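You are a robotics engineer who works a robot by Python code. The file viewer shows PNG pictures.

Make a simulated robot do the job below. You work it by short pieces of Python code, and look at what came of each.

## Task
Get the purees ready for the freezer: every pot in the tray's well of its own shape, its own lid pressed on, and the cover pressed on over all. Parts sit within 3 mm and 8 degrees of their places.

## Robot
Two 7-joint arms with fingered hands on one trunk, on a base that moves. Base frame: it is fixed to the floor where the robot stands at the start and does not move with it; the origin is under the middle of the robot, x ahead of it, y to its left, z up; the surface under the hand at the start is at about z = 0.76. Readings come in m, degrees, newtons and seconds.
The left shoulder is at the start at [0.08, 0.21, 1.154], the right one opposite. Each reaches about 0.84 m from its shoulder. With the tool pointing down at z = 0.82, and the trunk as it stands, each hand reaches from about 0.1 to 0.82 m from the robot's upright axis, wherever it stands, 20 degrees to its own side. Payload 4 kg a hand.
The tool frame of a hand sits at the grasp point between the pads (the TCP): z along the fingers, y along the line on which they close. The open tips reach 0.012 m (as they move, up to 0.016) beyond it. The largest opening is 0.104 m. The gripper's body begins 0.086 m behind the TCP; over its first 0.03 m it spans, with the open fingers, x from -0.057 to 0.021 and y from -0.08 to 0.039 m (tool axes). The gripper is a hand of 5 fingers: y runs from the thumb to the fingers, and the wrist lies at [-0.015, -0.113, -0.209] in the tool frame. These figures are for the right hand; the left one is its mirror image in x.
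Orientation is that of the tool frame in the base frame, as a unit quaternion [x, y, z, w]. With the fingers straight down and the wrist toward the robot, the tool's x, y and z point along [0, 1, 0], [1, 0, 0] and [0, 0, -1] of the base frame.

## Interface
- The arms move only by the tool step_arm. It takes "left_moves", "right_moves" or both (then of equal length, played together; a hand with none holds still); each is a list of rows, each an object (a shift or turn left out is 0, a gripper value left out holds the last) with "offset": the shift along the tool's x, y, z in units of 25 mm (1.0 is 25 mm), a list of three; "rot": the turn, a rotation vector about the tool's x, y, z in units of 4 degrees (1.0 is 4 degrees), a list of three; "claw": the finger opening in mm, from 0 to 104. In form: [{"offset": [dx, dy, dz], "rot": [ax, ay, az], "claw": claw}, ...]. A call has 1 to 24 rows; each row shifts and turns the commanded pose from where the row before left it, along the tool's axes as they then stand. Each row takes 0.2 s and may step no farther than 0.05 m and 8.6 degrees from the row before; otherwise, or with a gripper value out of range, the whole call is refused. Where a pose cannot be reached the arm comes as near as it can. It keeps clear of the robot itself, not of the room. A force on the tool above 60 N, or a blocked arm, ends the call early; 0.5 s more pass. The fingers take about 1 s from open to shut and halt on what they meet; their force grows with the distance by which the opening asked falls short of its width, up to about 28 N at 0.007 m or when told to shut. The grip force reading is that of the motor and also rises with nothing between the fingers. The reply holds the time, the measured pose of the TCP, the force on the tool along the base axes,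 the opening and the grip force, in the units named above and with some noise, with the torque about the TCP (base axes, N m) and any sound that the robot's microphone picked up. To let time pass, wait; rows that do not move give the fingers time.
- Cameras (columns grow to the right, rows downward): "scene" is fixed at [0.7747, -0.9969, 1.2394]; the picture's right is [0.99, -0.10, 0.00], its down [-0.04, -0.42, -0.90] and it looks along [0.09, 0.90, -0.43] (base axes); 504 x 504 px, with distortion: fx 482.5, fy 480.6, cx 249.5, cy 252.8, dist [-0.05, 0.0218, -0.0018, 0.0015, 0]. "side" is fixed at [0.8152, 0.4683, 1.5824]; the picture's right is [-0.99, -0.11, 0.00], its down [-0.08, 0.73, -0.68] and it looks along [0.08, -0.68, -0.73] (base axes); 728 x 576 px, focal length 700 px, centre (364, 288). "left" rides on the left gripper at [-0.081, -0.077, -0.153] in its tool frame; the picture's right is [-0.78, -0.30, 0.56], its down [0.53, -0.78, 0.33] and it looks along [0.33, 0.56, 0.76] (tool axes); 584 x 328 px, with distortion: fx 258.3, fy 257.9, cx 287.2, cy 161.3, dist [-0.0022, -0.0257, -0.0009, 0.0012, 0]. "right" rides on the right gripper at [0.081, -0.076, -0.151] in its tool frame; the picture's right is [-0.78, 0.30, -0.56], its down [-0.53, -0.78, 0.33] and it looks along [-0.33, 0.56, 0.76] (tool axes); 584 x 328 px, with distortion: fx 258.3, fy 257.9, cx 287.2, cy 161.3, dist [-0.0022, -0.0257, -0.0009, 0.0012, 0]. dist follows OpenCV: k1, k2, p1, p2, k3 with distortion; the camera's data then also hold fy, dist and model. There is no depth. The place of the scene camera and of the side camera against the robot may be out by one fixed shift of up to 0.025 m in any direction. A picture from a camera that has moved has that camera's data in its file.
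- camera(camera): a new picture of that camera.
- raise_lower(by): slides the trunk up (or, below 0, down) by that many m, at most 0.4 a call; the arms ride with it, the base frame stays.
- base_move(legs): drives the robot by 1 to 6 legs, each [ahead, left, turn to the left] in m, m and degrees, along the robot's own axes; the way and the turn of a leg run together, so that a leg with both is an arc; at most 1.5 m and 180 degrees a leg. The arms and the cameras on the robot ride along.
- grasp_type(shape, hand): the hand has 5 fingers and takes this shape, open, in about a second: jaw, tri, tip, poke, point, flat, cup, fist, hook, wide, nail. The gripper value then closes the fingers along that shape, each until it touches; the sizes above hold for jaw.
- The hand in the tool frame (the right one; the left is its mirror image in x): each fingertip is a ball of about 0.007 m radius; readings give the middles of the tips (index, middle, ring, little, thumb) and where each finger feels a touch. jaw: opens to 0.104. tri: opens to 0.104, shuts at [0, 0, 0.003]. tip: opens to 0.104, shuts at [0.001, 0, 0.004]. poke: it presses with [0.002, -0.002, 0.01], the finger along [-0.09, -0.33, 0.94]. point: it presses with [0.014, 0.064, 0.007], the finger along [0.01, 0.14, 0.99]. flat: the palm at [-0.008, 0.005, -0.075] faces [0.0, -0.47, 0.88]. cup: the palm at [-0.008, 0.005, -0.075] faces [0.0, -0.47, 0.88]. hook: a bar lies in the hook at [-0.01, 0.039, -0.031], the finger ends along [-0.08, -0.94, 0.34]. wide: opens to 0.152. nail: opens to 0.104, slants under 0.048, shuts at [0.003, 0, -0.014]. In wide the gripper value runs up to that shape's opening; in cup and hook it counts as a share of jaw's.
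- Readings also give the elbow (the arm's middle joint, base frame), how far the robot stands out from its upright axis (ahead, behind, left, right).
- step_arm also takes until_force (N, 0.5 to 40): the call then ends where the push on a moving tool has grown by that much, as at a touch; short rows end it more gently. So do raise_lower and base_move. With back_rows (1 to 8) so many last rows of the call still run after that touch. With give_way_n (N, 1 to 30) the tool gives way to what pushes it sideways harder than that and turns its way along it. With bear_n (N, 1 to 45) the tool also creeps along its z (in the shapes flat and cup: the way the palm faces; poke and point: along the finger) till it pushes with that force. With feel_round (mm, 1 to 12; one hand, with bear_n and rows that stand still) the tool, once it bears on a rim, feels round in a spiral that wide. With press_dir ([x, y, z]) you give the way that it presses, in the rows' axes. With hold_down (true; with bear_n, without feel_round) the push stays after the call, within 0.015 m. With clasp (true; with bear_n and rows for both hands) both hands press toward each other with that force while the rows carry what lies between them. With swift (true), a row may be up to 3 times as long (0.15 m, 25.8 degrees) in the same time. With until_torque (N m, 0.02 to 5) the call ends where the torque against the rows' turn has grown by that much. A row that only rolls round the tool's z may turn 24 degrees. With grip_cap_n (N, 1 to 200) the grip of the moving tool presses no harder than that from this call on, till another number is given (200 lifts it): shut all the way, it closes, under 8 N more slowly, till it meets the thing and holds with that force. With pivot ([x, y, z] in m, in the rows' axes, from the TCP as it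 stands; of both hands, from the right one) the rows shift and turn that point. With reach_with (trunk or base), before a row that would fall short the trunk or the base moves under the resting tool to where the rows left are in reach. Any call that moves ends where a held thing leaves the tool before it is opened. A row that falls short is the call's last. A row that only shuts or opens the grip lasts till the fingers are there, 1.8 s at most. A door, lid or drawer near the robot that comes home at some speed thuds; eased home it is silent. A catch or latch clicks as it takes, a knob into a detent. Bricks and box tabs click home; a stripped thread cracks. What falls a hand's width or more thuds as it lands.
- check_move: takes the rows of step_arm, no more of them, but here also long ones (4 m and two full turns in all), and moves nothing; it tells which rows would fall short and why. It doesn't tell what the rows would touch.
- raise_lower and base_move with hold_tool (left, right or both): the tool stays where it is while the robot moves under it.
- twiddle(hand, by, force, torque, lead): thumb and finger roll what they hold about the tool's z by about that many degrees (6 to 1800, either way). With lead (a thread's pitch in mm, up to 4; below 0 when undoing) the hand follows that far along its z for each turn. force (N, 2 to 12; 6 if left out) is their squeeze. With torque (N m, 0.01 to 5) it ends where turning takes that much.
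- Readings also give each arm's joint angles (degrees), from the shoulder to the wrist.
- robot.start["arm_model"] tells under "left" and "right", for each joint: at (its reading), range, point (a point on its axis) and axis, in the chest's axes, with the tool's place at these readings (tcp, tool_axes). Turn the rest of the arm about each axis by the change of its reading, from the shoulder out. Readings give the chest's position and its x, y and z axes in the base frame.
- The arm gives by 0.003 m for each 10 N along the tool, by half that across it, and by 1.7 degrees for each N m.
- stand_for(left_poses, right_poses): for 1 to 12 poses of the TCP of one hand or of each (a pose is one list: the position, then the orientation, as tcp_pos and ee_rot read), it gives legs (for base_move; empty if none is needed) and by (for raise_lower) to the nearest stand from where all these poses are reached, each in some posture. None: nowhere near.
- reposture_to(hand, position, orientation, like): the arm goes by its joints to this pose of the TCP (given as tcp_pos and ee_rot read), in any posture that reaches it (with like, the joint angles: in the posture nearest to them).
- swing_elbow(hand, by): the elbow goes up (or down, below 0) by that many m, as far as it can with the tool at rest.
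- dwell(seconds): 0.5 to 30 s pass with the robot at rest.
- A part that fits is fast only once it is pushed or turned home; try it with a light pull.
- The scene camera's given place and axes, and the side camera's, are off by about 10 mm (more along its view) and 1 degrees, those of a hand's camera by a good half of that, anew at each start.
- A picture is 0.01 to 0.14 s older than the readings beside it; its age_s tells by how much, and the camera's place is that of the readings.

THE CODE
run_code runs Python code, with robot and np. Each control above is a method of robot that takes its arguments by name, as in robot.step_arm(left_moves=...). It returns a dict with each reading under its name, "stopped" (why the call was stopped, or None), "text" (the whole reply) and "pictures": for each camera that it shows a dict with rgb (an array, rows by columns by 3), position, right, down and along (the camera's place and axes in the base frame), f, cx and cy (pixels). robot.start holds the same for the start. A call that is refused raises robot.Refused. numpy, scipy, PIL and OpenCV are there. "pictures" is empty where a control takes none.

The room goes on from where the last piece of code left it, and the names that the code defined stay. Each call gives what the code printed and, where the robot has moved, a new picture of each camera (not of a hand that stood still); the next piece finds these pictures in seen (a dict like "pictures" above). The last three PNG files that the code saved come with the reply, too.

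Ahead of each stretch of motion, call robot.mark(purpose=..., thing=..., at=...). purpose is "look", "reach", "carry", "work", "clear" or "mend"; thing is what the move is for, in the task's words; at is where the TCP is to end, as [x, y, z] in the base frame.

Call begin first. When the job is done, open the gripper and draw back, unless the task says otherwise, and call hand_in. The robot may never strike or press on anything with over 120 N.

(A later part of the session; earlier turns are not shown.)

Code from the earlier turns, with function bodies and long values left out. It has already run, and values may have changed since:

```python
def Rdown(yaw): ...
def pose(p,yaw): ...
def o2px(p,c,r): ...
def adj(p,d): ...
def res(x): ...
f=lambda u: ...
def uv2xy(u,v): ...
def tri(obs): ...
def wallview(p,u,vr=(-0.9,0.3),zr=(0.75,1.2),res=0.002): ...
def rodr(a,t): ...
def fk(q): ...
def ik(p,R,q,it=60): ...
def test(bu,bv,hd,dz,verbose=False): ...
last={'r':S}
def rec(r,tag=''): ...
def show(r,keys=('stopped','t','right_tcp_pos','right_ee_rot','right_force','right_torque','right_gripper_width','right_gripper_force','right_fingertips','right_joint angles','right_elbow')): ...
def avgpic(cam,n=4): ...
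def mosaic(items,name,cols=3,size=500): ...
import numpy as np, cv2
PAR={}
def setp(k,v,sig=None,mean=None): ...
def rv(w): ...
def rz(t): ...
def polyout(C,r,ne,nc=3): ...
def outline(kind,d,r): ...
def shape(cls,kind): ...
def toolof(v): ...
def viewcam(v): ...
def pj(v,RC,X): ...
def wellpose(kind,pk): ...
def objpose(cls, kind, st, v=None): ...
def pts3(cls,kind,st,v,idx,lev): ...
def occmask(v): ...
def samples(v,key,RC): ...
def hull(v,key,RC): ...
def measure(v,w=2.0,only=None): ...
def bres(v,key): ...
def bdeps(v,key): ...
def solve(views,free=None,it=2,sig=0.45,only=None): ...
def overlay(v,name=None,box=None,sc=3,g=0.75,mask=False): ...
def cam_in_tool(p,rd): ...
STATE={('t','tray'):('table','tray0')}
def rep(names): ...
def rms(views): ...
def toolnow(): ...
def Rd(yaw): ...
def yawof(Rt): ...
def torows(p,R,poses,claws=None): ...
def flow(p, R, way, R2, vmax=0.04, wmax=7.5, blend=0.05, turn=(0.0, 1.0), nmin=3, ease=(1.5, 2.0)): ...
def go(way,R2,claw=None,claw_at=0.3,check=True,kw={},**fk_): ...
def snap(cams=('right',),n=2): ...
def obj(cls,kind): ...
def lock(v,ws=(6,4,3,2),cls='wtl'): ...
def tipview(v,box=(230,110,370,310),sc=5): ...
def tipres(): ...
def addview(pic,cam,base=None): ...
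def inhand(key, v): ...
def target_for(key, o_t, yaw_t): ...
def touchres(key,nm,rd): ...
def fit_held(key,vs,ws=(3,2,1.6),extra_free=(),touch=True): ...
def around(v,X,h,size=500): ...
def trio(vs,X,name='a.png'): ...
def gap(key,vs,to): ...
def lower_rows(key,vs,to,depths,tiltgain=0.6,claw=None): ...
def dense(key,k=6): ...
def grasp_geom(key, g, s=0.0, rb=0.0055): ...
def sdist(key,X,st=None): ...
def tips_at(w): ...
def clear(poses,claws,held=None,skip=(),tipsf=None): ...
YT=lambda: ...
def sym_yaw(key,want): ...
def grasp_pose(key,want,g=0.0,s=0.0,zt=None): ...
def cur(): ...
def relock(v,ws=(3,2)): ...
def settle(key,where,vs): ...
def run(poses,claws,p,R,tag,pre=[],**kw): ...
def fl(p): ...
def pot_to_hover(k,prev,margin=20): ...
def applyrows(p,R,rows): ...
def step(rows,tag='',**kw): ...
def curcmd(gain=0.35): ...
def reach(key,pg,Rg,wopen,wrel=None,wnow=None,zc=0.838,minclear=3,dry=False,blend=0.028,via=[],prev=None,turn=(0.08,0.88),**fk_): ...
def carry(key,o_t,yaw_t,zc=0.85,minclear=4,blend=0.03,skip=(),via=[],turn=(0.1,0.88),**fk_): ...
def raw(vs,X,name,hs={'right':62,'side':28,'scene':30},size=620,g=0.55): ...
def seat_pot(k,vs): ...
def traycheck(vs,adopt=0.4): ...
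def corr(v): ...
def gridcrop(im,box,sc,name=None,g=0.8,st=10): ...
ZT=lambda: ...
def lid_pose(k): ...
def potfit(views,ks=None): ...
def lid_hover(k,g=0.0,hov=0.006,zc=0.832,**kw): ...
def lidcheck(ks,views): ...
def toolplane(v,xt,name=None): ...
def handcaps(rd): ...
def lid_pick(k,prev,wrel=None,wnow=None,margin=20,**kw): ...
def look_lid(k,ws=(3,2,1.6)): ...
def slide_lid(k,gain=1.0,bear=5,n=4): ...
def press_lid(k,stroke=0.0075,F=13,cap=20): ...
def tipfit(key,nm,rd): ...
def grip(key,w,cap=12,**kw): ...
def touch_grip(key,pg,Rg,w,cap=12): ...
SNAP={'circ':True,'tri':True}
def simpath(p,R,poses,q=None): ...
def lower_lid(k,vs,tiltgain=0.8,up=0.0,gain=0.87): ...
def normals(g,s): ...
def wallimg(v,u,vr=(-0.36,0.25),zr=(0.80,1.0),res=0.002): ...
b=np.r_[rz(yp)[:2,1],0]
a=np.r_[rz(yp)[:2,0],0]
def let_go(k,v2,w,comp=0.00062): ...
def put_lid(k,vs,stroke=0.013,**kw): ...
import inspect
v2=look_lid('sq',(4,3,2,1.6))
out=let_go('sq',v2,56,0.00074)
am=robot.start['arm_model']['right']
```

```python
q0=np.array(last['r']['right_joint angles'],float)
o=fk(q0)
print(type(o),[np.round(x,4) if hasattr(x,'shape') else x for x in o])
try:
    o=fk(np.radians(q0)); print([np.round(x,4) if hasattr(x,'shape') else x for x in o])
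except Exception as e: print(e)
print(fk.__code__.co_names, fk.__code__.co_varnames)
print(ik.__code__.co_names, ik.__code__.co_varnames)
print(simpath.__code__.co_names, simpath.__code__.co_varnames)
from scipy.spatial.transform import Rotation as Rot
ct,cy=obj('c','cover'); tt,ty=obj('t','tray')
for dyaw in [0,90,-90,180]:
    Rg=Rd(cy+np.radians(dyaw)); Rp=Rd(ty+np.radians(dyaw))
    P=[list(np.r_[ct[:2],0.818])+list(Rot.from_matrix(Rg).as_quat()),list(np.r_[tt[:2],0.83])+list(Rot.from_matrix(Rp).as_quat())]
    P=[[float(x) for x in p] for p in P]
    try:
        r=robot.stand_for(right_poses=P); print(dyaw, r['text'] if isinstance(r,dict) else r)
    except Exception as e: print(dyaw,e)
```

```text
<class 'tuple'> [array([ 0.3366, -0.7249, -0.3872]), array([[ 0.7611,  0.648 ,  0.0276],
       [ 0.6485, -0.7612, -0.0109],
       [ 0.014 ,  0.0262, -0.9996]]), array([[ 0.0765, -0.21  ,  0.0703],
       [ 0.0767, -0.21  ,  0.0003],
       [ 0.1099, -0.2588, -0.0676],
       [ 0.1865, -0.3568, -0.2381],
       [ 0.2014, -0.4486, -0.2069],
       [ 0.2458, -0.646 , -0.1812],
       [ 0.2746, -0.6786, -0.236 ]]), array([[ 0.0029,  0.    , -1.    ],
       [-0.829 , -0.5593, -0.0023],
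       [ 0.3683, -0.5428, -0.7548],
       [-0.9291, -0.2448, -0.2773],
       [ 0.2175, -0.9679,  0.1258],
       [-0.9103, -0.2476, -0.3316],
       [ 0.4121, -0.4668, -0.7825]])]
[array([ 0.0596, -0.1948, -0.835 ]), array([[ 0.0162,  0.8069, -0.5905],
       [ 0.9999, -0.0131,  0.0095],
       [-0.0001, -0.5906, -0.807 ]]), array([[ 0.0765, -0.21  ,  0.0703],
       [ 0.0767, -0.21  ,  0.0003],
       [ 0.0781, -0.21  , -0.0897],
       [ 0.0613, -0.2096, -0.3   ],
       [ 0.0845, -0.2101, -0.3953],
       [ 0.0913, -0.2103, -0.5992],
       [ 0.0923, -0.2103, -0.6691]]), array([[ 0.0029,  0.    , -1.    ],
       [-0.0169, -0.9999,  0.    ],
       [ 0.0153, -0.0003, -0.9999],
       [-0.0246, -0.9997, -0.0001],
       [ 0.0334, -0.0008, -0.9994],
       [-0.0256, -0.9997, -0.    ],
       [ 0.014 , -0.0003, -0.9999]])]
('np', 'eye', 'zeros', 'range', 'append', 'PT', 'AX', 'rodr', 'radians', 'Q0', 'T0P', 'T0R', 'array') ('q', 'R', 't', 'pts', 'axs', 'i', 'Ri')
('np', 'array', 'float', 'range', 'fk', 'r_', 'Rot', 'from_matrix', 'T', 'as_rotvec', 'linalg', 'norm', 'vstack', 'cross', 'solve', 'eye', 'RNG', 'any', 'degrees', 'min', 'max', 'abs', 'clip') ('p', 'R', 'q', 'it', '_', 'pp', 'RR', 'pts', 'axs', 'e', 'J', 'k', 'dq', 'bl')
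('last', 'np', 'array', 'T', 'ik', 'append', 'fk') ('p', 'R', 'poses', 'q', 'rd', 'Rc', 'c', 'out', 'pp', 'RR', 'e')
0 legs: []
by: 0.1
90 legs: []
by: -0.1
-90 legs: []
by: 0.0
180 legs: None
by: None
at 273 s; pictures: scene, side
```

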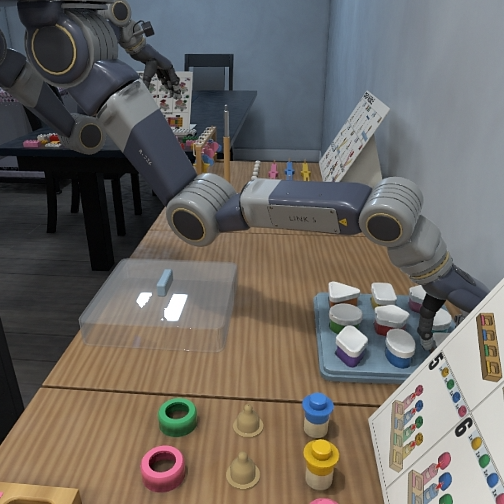

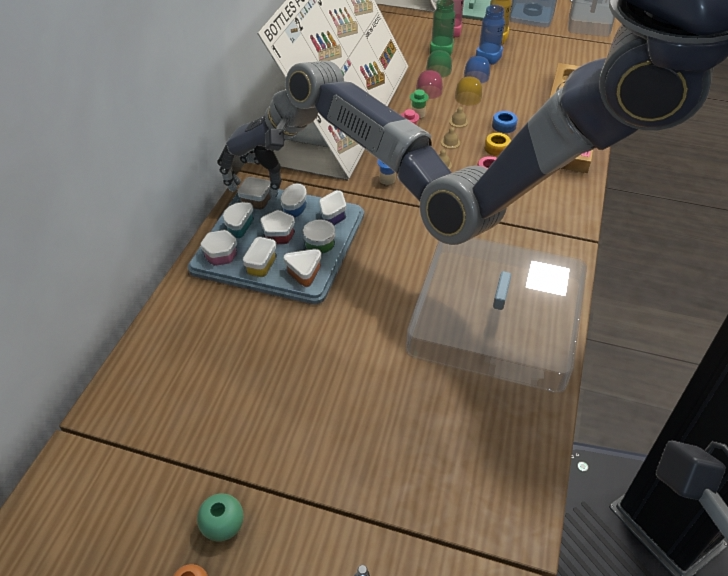

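```python
rd=last['r']
Rc=np.array(rd['chest axes']).T; c0=np.array(rd['chest position'])
def simq(poses,dz=0,q=None,cpos=None,Rch=None):
    q=np.array(last['r']['right_joint angles'],float) if q is None else np.array(q,float)
    c=(c0 if cpos is None else cpos)+[0,0,dz]; RC=Rc if Rch is None else Rch
    out=[]
    for p,R in poses:
        o=ik(RC.T@(p-c),RC.T@R,q)
        q=o[0]; e=o[1]
        pp,RR,pts,axs=fk(q)
        out.append((q.copy(),e,(RC@pts.T).T+c))
    return out
p0,R0=cur()
pg=np.r_[ct[:2],0.815]; Rg=Rd(cy)
pt=np.r_[tt[:2],0.825]; Rt=Rd(ty)
def lin(a,b,n): return [a+(b-a)*s for s in np.linspace(0,1,n)[1:]]
for dz in [0.1,0.15,0.2,0.25]:
    for name,(dy) in [('0',0)]:
        Rg=Rd(cy+np.radians(dy)); Rt=Rd(ty+np.radians(dy))
        ps=lin(p0,p0+[0,0,0.08],4)+lin(p0+[0,0,0.08],pg+[0,0,0.05],20)+lin(pg+[0,0,0.05],pg,4)
        n1=len(ps)
        ps+=lin(pg,pg+[0,0,0.07],4)+lin(pg+[0,0,0.07],pt+[0,0,0.06],20)+lin(pt+[0,0,0.06],pt,4)
        out=simq([(p,Rg) for p in ps],dz)
        print('dz',dz)
        for i in [2,10,16,n1-4,n1-1,n1+2,n1+12,len(ps)-4,len(ps)-1]:
            q,e,pts=out[i]; print('  ',np.round(ps[i],3),np.round(q,0),np.round(e,4),'elbow',np.round(pts[3],3))
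```

```text
dz 0.1
   [ 1.127 -0.462  0.886] [ 56.  41.  25.  56.   2. -61. -30.] 0.0 elbow [ 0.775 -0.276  1.057]
   [ 0.949 -0.375  0.877] [ 44.   1.  26. 103.  12. -69. -21.] 0.0 elbow [ 0.588 -0.224  0.995]
   [ 0.816 -0.309  0.87 ] [ 44. -34.  17. 123.  14. -54.  -9.] 0.0 elbow [ 0.415 -0.215  1.057]
   [ 0.705 -0.255  0.865] [ 69. -64.   5. 129.  30. -33. -40.] 0.0002 elbow [ 0.355 -0.097  1.182]
   [ 0.705 -0.255  0.815] [ 67. -59.   4. 119.  32. -27. -42.] 0.0 elbow [ 0.36  -0.111  1.159]
   [ 0.705 -0.255  0.885] [ 94. -64.   5. 133.  41. -48. -67.] 0.0001 elbow [ 0.436 -0.007  1.182]
   [ 0.896 -0.319  0.885] [105. -17. -34. 116.   6. -68. -25.] 0.0 elbow [ 0.545 -0.146  1.013]
   [ 1.067 -0.377  0.885] [ 91.  27. -44.  81.  17. -63.   3.] 0.0 elbow [ 0.663 -0.338  1.021]
   [ 1.067 -0.377  0.825] [ 91.  24. -44.  72.  16. -53.   2.] 0.0 elbow [ 0.656 -0.328  1.016]
dz 0.15
   [ 1.127 -0.462  0.886] [ 57.  40.  25.  47.   3. -52. -32.] 0.0 elbow [ 0.771 -0.278  1.104]
   [ 0.949 -0.375  0.877] [ 44.  -1.  26.  95.  13. -59. -22.] 0.0 elbow [ 0.575 -0.223  1.046]
   [ 0.816 -0.309  0.87 ] [ 44. -34.  15. 114.  14. -44. -10.] 0.0 elbow [ 0.416 -0.215  1.107]
   [ 0.705 -0.255  0.865] [ 50. -60.   4. 119.  10. -22.  -9.] 0.0 elbow [ 0.332 -0.184  1.213]
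   [ 0.705 -0.255  0.815] [ 49. -55.   4. 108.  11. -16.  -9.] 0.0 elbow [ 0.345 -0.19   1.188]
   [ 0.705 -0.255  0.885] [ 50. -62.   4. 123.  10. -24.  -9.] 0.0 elbow [ 0.328 -0.182  1.224]
   [ 0.896 -0.319  0.885] [ 46. -16.  13. 108.  10. -56. -10.] 0.0 elbow [ 0.498 -0.217  1.062]
   [ 1.067 -0.377  0.885] [ 50.  20.  16.  74.   5. -58. -17.] 0.0 elbow [ 0.683 -0.242  1.057]
   [ 1.067 -0.377  0.825] [ 50.  20.  16.  63.   6. -46. -20.] 0.0 elbow [ 0.682 -0.243  1.057]
dz 0.2
   [ 1.127 -0.462  0.886] [ 59.  41.  25.  36.   4. -42. -35.] 0.0 elbow [ 0.773 -0.286  1.157]
   [ 0.949 -0.375  0.877] [ 44.  -1.  25.  86.  15. -50. -25.] 0.0 elbow [ 0.572 -0.223  1.096]
   [ 0.816 -0.309  0.87 ] [ 44. -32.  14. 104.  15. -36. -12.] 0.0 elbow [ 0.423 -0.216  1.151]
   [ 0.705 -0.255  0.865] [ 50. -54.   4. 108.  12. -16. -11.] 0.0 elbow [ 0.346 -0.188  1.238]
   [ 0.705 -0.255  0.815] [ 48. -49.   3.  96.  12. -11. -11.] 0.0 elbow [ 0.362 -0.196  1.212]
   [ 0.705 -0.255  0.885] [ 50. -57.   4. 112.  12. -19. -11.] 0.0 elbow [ 0.34  -0.185  1.248]
   [ 0.896 -0.319  0.885] [ 48. -16.  11.  98.  10. -46. -12.] 0.0 elbow [ 0.498 -0.215  1.113]
   [ 1.067 -0.377  0.885] [ 51.  20.  15.  65.   6. -48. -19.] 0.0 elbow [ 0.68  -0.244  1.107]
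   [ 1.067 -0.377  0.825] [ 52.  22.  15.  51.   8. -36. -23.] 0.0 elbow [ 0.689 -0.248  1.109]
dz 0.25
   [ 1.127 -0.462  0.886] [ 64.  45.  24.  17.   7. -29. -41.] 0.0 elbow [ 0.785 -0.307  1.222]
   [ 0.949 -0.375  0.877] [ 45.  -0.  25.  75.  18. -41. -29.] 0.0 elbow [ 0.579 -0.223  1.146]
   [ 0.816 -0.309  0.87 ] [ 44. -29.  13.  92.  17. -28. -16.] 0.0 elbow [ 0.437 -0.216  1.192]
   [ 0.705 -0.255  0.865] [ 49. -49.   3.  96.  15. -11. -14.] 0.0 elbow [ 0.363 -0.192  1.262]
   [ 0.705 -0.255  0.815] [ 47. -42.   3.  83.  16.  -4. -14.] 0.0 elbow [ 0.383 -0.205  1.237]
   [ 0.705 -0.255  0.885] [ 50. -51.   4. 101.  15. -13. -15.] 0.0 elbow [ 0.356 -0.188  1.272]
   [ 0.896 -0.319  0.885] [ 50. -15.   9.  88.  12. -37. -15.] 0.0 elbow [ 0.505 -0.213  1.16 ]
   [ 1.067 -0.377  0.885] [ 53.  21.  12.  53.   8. -38. -21.] 0.0 elbow [ 0.685 -0.25   1.158]
   [ 1.067 -0.377  0.825] [ 56.  26.  12.  35.  13. -25. -28.] 0.0 elbow [ 0.707 -0.26   1.167]
at 273 s; pictures: none, as the robot has not moved
```

```python
pc,Rcmd=curcmd()
def longrows(p,R,poses):
    rows=[]
    for pp,RR in poses:
        d=R.T@(pp-p)/0.025
        w=np.degrees(Rot.from_matrix(R.T@RR).as_rotvec())/4
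        rows.append({'offset':[float(x) for x in d],'rot':[float(x) for x in w]})
        p,R=pp,RR
    return rows
Rg=Rd(cy); Rt=Rd(ty)
for dz in [0.1,0.15,0.2,0.25]:
    s=np.array([0,0,-dz])
    ps=[pg+[0,0,0.06]+s,pg+s,pg+[0,0,0.07]+s,pt+[0,0,0.06]+s,pt+s]
    r=robot.check_move(right_moves=longrows(pc,Rcmd,[(p,Rg) for p in ps]))
    print(dz,r['text'])
vs=snap(('side','scene'),n=4)
print(type(vs),[v['cam'] if 'cam' in v else v.keys() for v in vs])
```

```text
seen-cmd deg [-0.04 -0.03  0.11]
0.1 every row is in reach
right fingertips at the last pose, as now bent (base frame): [[1.104, -0.374, 0.722], [1.101, -0.391, 0.722], [1.056, -0.4, 0.783], [1.053, -0.411, 0.789], [1.032, -0.37, 0.723]]
0.15 every row is in reach
right fingertips at the last pose, as now bent (base frame): [[1.104, -0.374, 0.672], [1.101, -0.391, 0.672], [1.056, -0.4, 0.733], [1.053, -0.411, 0.739], [1.032, -0.37, 0.673]]
0.2 every row is in reach
right fingertips at the last pose, as now bent (base frame): [[1.104, -0.374, 0.622], [1.101, -0.39, 0.622], [1.056, -0.4, 0.683], [1.053, -0.411, 0.689], [1.032, -0.37, 0.623]]
0.25 every row is in reach
right fingertips at the last pose, as now bent (base frame): [[1.104, -0.374, 0.572], [1.101, -0.39, 0.572], [1.056, -0.399, 0.633], [1.053, -0.411, 0.639], [1.032, -0.369, 0.573]]
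<class 'list'> ['side', 'scene']
at 273 s; pictures: scene, side
```

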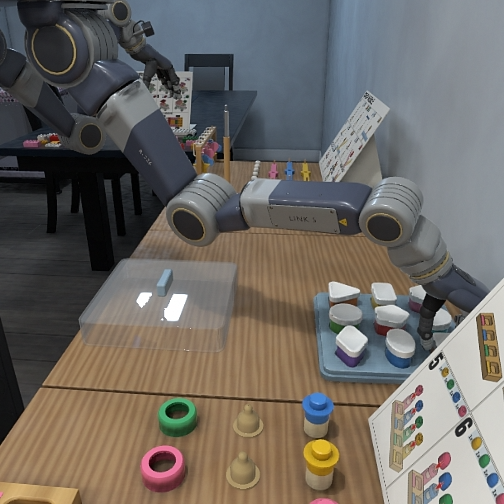

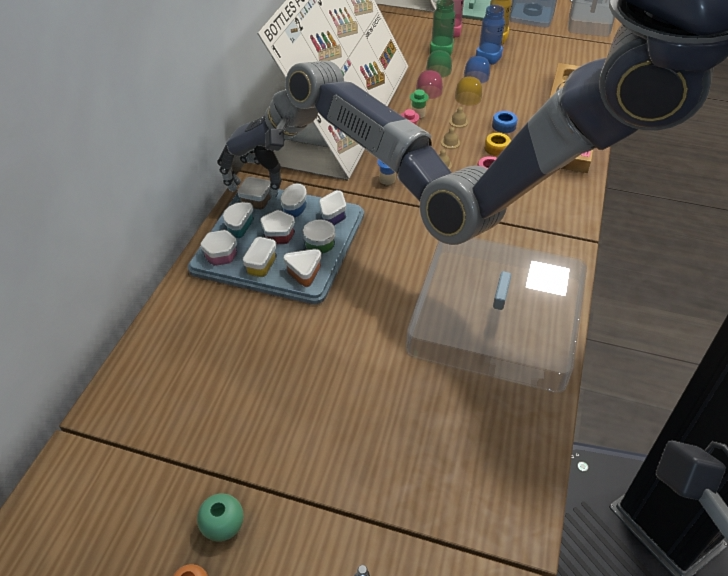

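```python
from PIL import Image
import cv2
def crop(v,X,h,size=700,g=0.8):
    return around(v,X,h,size)
print(vs[0].keys())
sd,sc=vs
def cr(v,box,s):
    im=np.clip(v['rgb'],0,255).astype(np.uint8)[box[1]:box[3],box[0]:box[2]]
    return cv2.resize(im,None,fx=s,fy=s,interpolation=cv2.INTER_CUBIC)
a=cr(sd,(470,255,535,335),10); b=cr(sc,(132,255,197,335),10)
Image.fromarray(np.hstack([a,b])).save('a.png')
a=cr(sd,(175,165,375,315),5); 
Image.fromarray(a).save('b.png')
b=cr(sc,(305,270,465,395),6)
Image.fromarray(b).save('c.png')
```

```text
dict_keys(['pic', 'cam', 'objs', 'blk', 'id', 'hv'])
Traceback (most recent call last):
  File "code84", line 10, in <module>
    a=cr(sd,(470,255,535,335),10); b=cr(sc,(132,255,197,335),10)
  File "code84", line 8, in cr
    im=np.clip(v['rgb'],0,255).astype(np.uint8)[box[1]:box[3],box[0]:box[2]]
               ~^^^^^^^
KeyError: 'rgb'
at 273 s; pictures: none, as the robot has not moved
```

```python
print(sd['pic'].keys())
def cr(v,box,s,g=0.85):
    im=np.clip(np.asarray(v['pic']['rgb'],float),0,255)[box[1]:box[3],box[0]:box[2]]
    im=(255*(im/255)**g).astype(np.uint8)
    return cv2.resize(im,None,fx=s,fy=s,interpolation=cv2.INTER_CUBIC)
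a=cr(sd,(470,255,535,335),10); b=cr(sc,(132,255,197,335),10)
Image.fromarray(np.hstack([a,b])).save('a.png')
a=cr(sd,(175,165,375,315),6); 
Image.fromarray(a).save('b.png')
b=cr(sc,(305,270,465,395),7)
Image.fromarray(b).save('c.png')
```

```text
dict_keys(['position', 'right', 'down', 'along', 'f', 'cx', 'cy', 'age_s', 'rgb', 'f32', 'sd', 'cam', 'read'])
at 273 s; pictures: a.png, b.png, c.png
```

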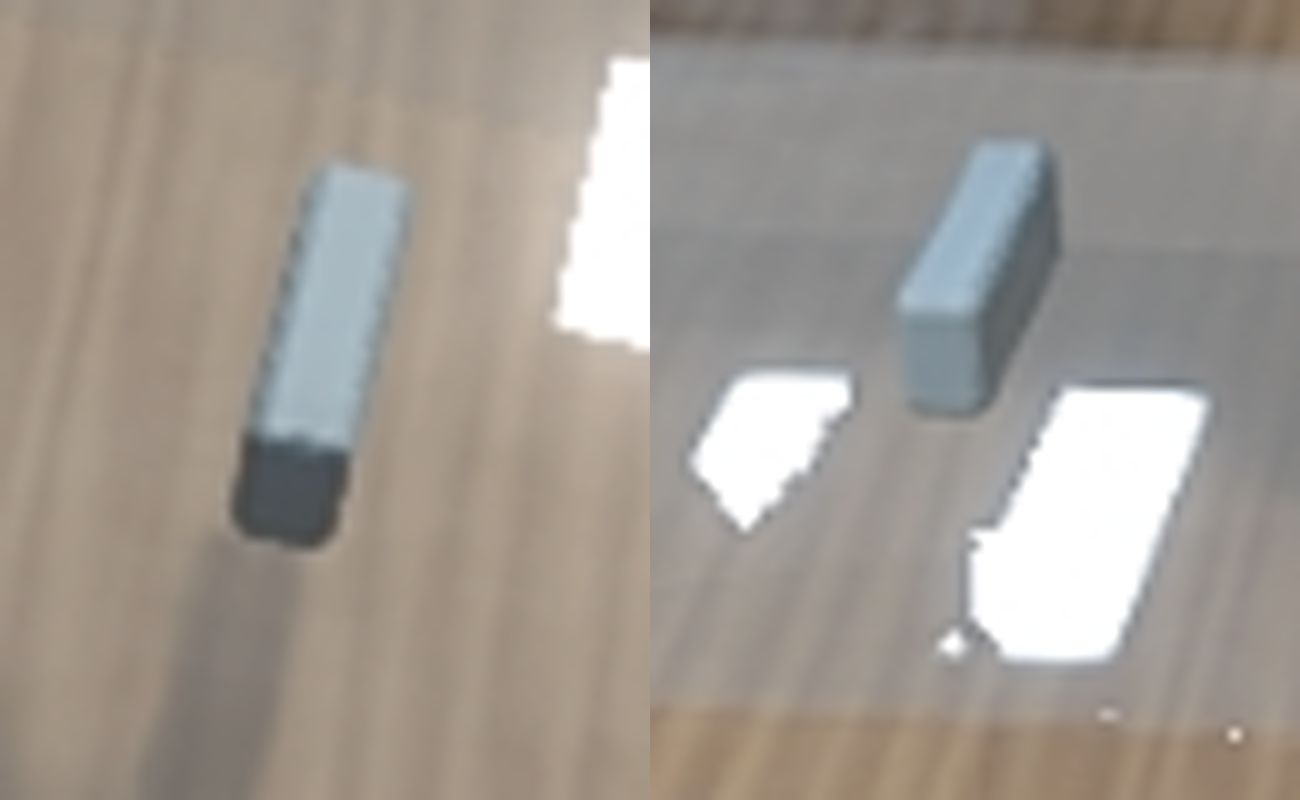

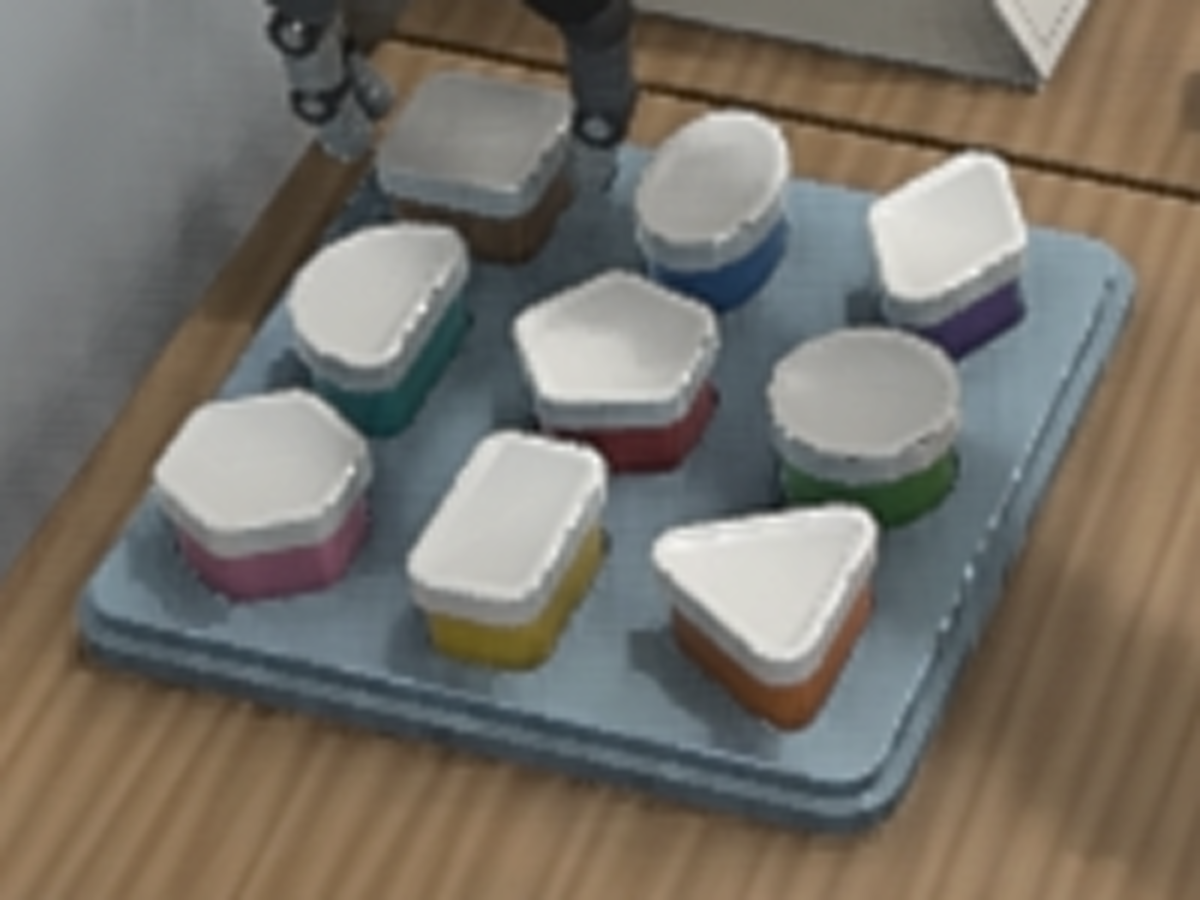

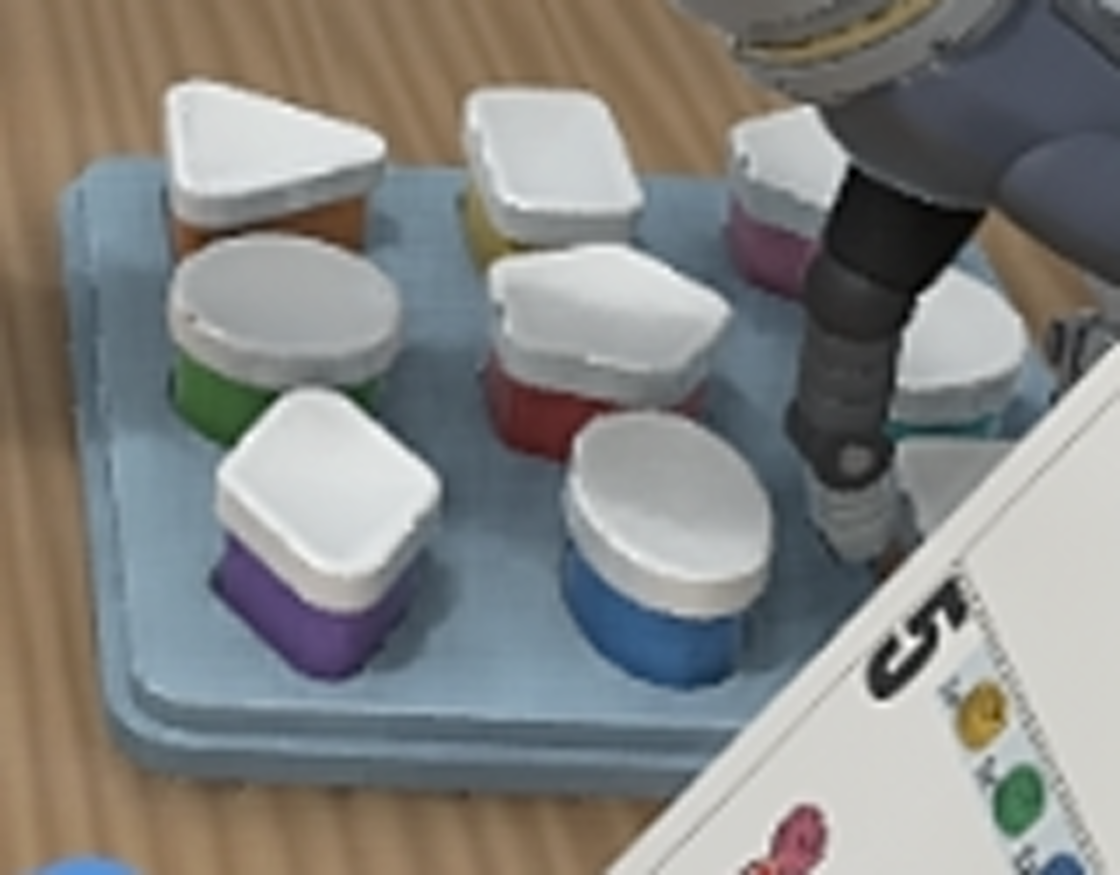

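```python
p0,R0=cur()
robot.mark(purpose='clear',thing='square lid',at=[float(p0[0]),float(p0[1]),float(p0[2]+0.15)])
r=robot.raise_lower(by=0.15)
last['r']=r
print(r['stopped'],r['text'])
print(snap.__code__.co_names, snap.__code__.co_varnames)
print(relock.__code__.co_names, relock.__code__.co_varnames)
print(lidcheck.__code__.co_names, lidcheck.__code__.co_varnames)
print(STATE)
```

```text
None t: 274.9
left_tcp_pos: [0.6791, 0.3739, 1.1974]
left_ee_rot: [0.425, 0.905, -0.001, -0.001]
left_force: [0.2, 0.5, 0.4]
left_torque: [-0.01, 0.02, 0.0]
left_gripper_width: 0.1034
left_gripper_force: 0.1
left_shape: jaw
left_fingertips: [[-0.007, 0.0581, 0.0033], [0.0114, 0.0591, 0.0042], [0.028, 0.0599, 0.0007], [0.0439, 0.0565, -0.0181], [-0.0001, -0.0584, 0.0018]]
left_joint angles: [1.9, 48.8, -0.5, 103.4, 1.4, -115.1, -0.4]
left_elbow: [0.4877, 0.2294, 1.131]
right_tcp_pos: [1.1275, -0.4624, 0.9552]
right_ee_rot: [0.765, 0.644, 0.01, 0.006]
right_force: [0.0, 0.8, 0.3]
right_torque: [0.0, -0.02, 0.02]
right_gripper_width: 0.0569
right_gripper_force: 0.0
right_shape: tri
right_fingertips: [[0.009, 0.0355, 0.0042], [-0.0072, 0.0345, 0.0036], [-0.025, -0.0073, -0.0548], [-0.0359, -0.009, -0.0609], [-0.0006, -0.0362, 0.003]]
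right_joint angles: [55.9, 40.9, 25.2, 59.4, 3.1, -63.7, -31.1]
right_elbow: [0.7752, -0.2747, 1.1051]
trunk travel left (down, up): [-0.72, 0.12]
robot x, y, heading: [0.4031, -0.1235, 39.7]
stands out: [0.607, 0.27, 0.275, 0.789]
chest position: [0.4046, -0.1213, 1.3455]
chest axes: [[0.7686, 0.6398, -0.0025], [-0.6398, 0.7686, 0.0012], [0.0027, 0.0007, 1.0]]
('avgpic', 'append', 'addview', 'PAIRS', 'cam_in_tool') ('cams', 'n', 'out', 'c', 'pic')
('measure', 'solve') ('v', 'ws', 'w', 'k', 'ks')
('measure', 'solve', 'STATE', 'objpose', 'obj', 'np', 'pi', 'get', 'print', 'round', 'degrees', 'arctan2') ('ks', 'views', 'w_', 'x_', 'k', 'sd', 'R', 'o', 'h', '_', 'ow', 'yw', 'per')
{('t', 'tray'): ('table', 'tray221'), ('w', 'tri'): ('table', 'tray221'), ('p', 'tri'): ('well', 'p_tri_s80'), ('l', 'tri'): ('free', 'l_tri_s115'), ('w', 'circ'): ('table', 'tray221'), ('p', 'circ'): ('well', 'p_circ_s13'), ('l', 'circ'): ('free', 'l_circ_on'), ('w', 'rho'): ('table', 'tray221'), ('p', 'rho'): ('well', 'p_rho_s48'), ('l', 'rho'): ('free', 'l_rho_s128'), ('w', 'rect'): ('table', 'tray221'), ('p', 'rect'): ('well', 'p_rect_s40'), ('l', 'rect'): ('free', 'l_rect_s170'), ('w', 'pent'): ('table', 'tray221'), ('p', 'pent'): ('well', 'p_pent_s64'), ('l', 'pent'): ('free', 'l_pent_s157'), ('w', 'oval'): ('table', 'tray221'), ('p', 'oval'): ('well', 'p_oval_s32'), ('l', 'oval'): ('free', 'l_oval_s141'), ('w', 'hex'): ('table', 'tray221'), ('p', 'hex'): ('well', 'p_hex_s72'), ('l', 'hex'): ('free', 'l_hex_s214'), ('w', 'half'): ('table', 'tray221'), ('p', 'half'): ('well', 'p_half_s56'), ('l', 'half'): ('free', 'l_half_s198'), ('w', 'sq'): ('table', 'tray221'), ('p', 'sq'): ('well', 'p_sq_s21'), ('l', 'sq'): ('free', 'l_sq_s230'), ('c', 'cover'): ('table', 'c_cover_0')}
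at 275 s; pictures: scene, right, left, side
```

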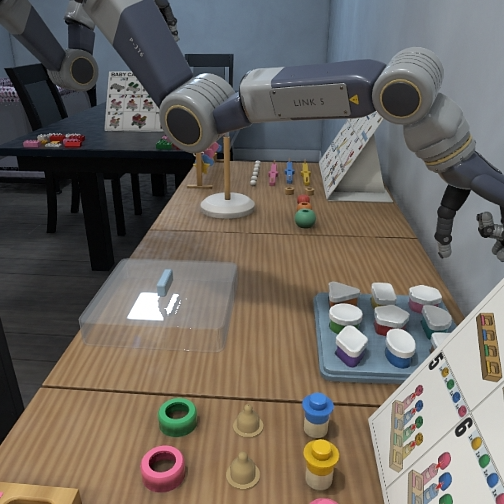

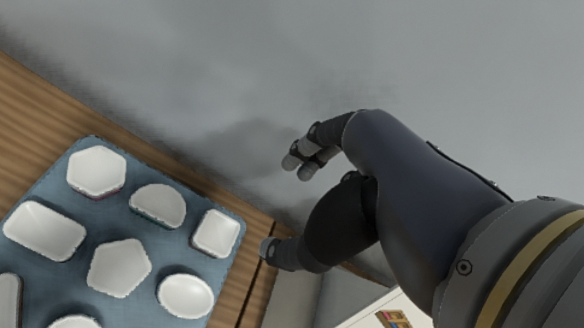

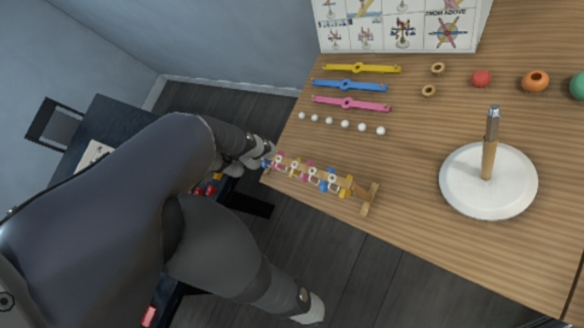

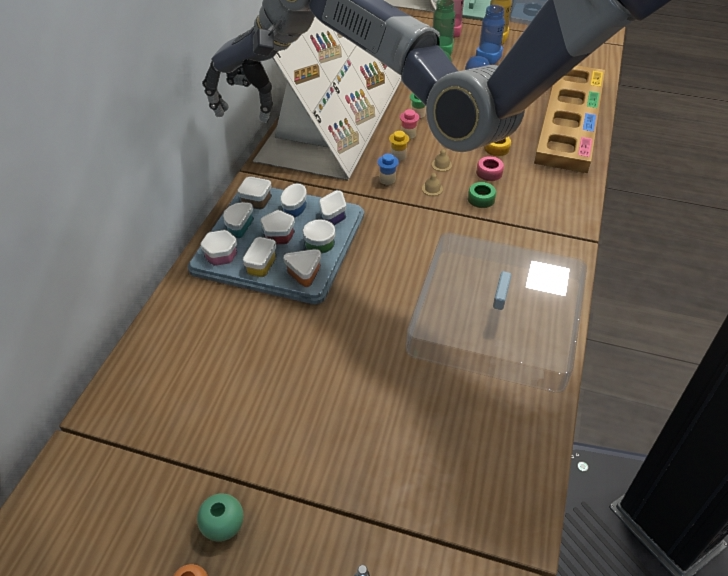

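```python
vs=snap(('right','side','scene'),n=4)
relock(vs[0],(5,3,2))
print(traycheck(vs))
KS=['tri','circ','rho','rect','pent','oval','hex','half','sq']
lidcheck(KS,vs)
tt,ty=obj('t','tray'); print(tt,np.degrees(ty))
trio(vs,tt+[0,0,0.02])
print({k:PAR[k] for k in ['d_tray','d_cover','h_c','h_t','h_l','h_p','rc']})
```

```text
tray shift mm [ 0.03 -0.01] deg 0.01 sd [0.11 0.14 1.55]
None
lid tri off well mm [-0.1  0.2] top over rim 4.66 yaw -1.8 tilt [-0.3  0.5]
lid circ off well mm [-0.4 -0.1] top over rim 4.68 yaw -0.0 tilt [-0.6  0.1]
lid rho off well mm [ 0.6 -0.4] top over rim 4.5 yaw -0.5 tilt [-1.1 -0.2]
lid rect off well mm [0.9 0.4] top over rim 4.74 yaw -0.3 tilt [-0.9  0.4]
lid pent off well mm [-0.1  0.6] top over rim 4.5 yaw 1.3 tilt [-0.7  0.5]
lid oval off well mm [-0.7 -0.3] top over rim 4.27 yaw 0.2 tilt [-1.1 -0.1]
lid hex off well mm [-0.6  0.4] top over rim 4.79 yaw -0.0 tilt [-0.6  0.9]
lid half off well mm [0.6 0.2] top over rim 4.37 yaw -0.3 tilt [-0.5  0.7]
lid sq off well mm [-0.3 -0.6] top over rim 4.83 yaw -0.0 tilt [-0.2  0.5]
[ 1.0672 -0.3766  0.7757] -10.170375111064383
{'d_tray': array([0.1117, 0.0123]), 'd_cover': array([0.1155, 0.0147]), 'h_c': array([0.0423]), 'h_t': array([0.0155]), 'h_l': array([0.0082]), 'h_p': array([0.0361]), 'rc': array([0.0063])}
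at 275 s; pictures: a.png
```

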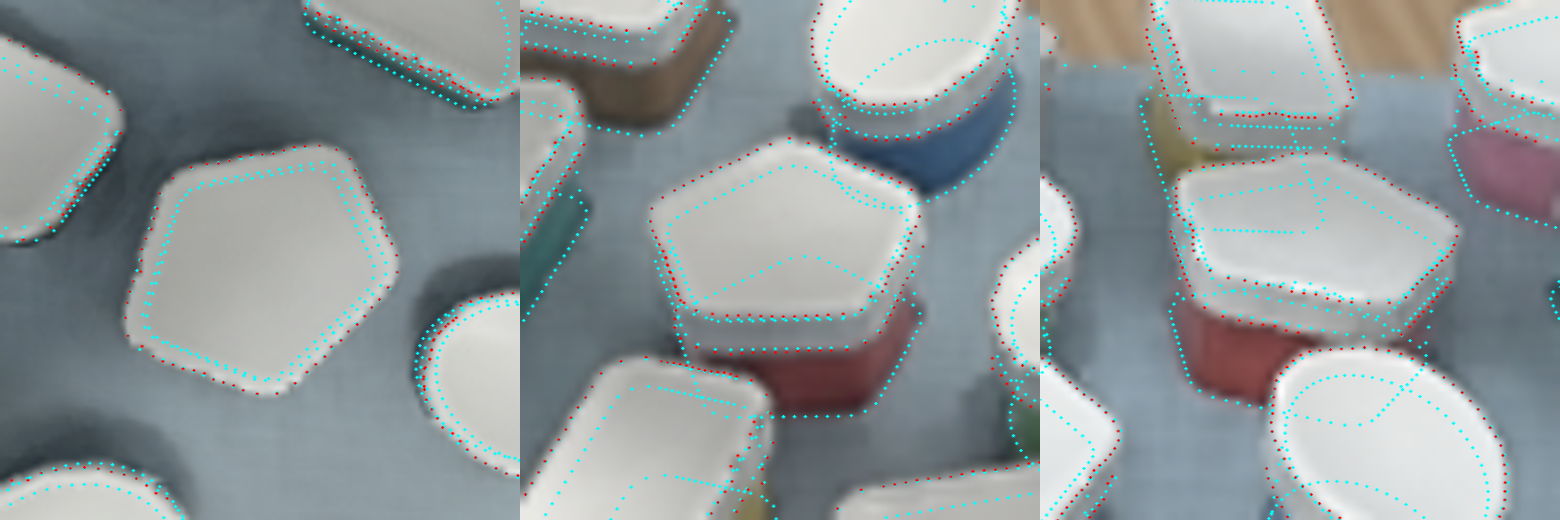

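```python
rt,sd,sc=vs
for v in (sd,sc): measure(v,2)
o1=overlay(sd,'a.png',box=(395,220,605,405),sc=6)
o2=overlay(sc,'b.png',box=(70,245,250,365),sc=7)
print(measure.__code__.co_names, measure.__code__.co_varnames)
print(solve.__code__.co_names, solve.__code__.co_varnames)
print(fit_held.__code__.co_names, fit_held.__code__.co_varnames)
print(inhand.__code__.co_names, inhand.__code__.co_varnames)
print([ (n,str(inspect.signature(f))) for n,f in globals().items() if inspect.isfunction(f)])
```

```text
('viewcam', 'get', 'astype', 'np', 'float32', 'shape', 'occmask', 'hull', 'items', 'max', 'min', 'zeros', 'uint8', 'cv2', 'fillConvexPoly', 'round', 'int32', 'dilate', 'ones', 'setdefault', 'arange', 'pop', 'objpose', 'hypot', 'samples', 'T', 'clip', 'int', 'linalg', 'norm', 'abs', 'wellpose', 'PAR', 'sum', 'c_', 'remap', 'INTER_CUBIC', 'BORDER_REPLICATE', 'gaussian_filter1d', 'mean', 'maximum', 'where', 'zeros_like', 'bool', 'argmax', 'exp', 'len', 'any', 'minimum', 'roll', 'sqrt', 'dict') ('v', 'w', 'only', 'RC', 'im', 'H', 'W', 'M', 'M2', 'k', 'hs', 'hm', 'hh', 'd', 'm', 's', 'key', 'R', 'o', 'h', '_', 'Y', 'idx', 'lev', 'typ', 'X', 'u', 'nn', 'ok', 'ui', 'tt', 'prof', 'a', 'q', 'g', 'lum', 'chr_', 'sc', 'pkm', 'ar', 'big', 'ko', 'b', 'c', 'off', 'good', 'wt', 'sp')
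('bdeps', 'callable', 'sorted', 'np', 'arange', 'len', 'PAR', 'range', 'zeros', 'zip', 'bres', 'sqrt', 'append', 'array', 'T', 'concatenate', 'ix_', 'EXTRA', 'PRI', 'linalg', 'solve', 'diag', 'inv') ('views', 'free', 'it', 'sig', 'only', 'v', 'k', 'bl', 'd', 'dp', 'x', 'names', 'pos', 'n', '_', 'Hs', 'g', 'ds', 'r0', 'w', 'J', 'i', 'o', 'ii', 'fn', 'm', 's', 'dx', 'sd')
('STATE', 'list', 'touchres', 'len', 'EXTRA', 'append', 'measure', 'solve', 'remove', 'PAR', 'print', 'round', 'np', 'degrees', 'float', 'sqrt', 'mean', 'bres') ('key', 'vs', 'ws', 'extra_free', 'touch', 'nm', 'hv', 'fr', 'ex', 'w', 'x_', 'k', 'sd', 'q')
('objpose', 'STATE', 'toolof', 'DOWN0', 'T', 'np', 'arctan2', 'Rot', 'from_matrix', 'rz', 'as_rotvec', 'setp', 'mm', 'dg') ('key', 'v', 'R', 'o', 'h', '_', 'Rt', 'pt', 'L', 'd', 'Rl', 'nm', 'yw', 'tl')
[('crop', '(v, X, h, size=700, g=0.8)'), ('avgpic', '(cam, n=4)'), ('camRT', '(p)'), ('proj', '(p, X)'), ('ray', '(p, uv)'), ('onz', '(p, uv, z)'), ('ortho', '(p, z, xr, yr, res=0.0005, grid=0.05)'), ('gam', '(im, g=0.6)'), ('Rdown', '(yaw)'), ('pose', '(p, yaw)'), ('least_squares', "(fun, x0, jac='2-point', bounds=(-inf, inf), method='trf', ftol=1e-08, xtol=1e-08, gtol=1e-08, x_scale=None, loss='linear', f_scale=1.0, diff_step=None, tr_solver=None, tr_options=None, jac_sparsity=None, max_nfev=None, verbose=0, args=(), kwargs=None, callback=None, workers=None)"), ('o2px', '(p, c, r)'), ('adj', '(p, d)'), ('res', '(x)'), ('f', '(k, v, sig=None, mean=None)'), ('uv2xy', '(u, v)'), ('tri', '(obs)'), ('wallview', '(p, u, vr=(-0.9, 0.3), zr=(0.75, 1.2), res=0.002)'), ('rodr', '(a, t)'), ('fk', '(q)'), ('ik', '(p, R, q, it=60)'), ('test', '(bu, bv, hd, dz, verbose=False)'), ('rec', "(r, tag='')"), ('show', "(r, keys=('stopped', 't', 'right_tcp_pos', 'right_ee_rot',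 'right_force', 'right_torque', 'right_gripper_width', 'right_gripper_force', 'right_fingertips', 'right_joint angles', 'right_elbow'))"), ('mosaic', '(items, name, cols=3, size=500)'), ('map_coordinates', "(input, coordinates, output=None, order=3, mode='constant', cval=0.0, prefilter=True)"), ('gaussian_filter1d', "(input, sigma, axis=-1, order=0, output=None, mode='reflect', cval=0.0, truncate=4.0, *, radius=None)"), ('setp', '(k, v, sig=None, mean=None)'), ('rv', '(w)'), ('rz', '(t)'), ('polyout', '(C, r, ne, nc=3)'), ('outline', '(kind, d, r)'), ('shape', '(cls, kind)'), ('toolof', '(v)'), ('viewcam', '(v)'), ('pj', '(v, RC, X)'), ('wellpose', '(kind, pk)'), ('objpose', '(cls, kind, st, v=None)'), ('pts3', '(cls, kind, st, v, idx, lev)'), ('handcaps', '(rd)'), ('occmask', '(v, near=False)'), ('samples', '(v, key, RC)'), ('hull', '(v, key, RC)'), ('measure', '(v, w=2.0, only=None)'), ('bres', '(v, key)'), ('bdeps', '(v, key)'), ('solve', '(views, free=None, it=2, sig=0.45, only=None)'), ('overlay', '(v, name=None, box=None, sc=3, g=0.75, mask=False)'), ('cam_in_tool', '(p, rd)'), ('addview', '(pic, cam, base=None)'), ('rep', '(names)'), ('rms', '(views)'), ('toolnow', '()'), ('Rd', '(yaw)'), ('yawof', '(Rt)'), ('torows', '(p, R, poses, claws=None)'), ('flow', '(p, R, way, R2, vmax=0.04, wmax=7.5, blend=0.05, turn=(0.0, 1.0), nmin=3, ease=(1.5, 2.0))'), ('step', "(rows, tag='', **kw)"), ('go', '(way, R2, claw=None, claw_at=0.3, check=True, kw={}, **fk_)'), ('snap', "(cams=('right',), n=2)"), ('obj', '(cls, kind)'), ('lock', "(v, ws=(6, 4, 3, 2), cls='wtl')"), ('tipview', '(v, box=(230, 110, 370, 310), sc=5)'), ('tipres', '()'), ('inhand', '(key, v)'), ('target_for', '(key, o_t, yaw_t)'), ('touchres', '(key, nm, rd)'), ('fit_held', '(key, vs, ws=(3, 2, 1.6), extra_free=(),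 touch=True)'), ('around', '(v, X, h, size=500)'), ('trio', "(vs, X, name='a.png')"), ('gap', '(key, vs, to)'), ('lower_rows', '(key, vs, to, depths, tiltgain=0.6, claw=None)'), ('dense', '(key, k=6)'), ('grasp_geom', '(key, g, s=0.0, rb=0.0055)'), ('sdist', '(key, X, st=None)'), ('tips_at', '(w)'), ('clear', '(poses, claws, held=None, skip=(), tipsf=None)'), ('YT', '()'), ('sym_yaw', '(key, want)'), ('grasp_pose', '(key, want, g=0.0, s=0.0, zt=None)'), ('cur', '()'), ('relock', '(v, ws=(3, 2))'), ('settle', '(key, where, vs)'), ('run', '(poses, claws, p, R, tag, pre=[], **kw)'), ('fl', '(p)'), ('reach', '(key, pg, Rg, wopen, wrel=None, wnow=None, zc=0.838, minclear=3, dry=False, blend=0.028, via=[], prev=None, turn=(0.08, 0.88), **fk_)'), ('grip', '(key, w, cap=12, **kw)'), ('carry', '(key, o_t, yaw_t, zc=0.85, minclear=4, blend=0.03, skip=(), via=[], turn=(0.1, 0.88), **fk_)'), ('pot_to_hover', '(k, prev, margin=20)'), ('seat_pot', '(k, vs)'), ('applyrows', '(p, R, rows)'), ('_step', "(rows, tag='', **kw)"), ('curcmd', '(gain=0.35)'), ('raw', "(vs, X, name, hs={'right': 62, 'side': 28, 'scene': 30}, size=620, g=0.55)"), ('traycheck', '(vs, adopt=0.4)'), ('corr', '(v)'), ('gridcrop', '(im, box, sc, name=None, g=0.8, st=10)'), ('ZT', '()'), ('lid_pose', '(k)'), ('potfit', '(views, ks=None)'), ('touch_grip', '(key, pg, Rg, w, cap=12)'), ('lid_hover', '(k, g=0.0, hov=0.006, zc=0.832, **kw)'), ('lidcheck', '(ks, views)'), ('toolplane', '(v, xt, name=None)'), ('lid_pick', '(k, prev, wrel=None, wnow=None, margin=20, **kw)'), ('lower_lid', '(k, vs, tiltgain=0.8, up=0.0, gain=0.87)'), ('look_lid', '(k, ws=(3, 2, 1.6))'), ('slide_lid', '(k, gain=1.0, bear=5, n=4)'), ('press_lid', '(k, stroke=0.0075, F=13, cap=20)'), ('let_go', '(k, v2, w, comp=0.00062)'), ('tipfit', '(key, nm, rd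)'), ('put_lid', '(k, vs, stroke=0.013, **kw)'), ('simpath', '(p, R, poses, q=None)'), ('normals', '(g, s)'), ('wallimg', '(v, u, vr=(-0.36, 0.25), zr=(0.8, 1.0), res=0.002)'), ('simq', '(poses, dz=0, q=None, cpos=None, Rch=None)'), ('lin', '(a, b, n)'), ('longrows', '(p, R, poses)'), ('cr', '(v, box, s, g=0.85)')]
at 275 s; pictures: a.png, b.png
```

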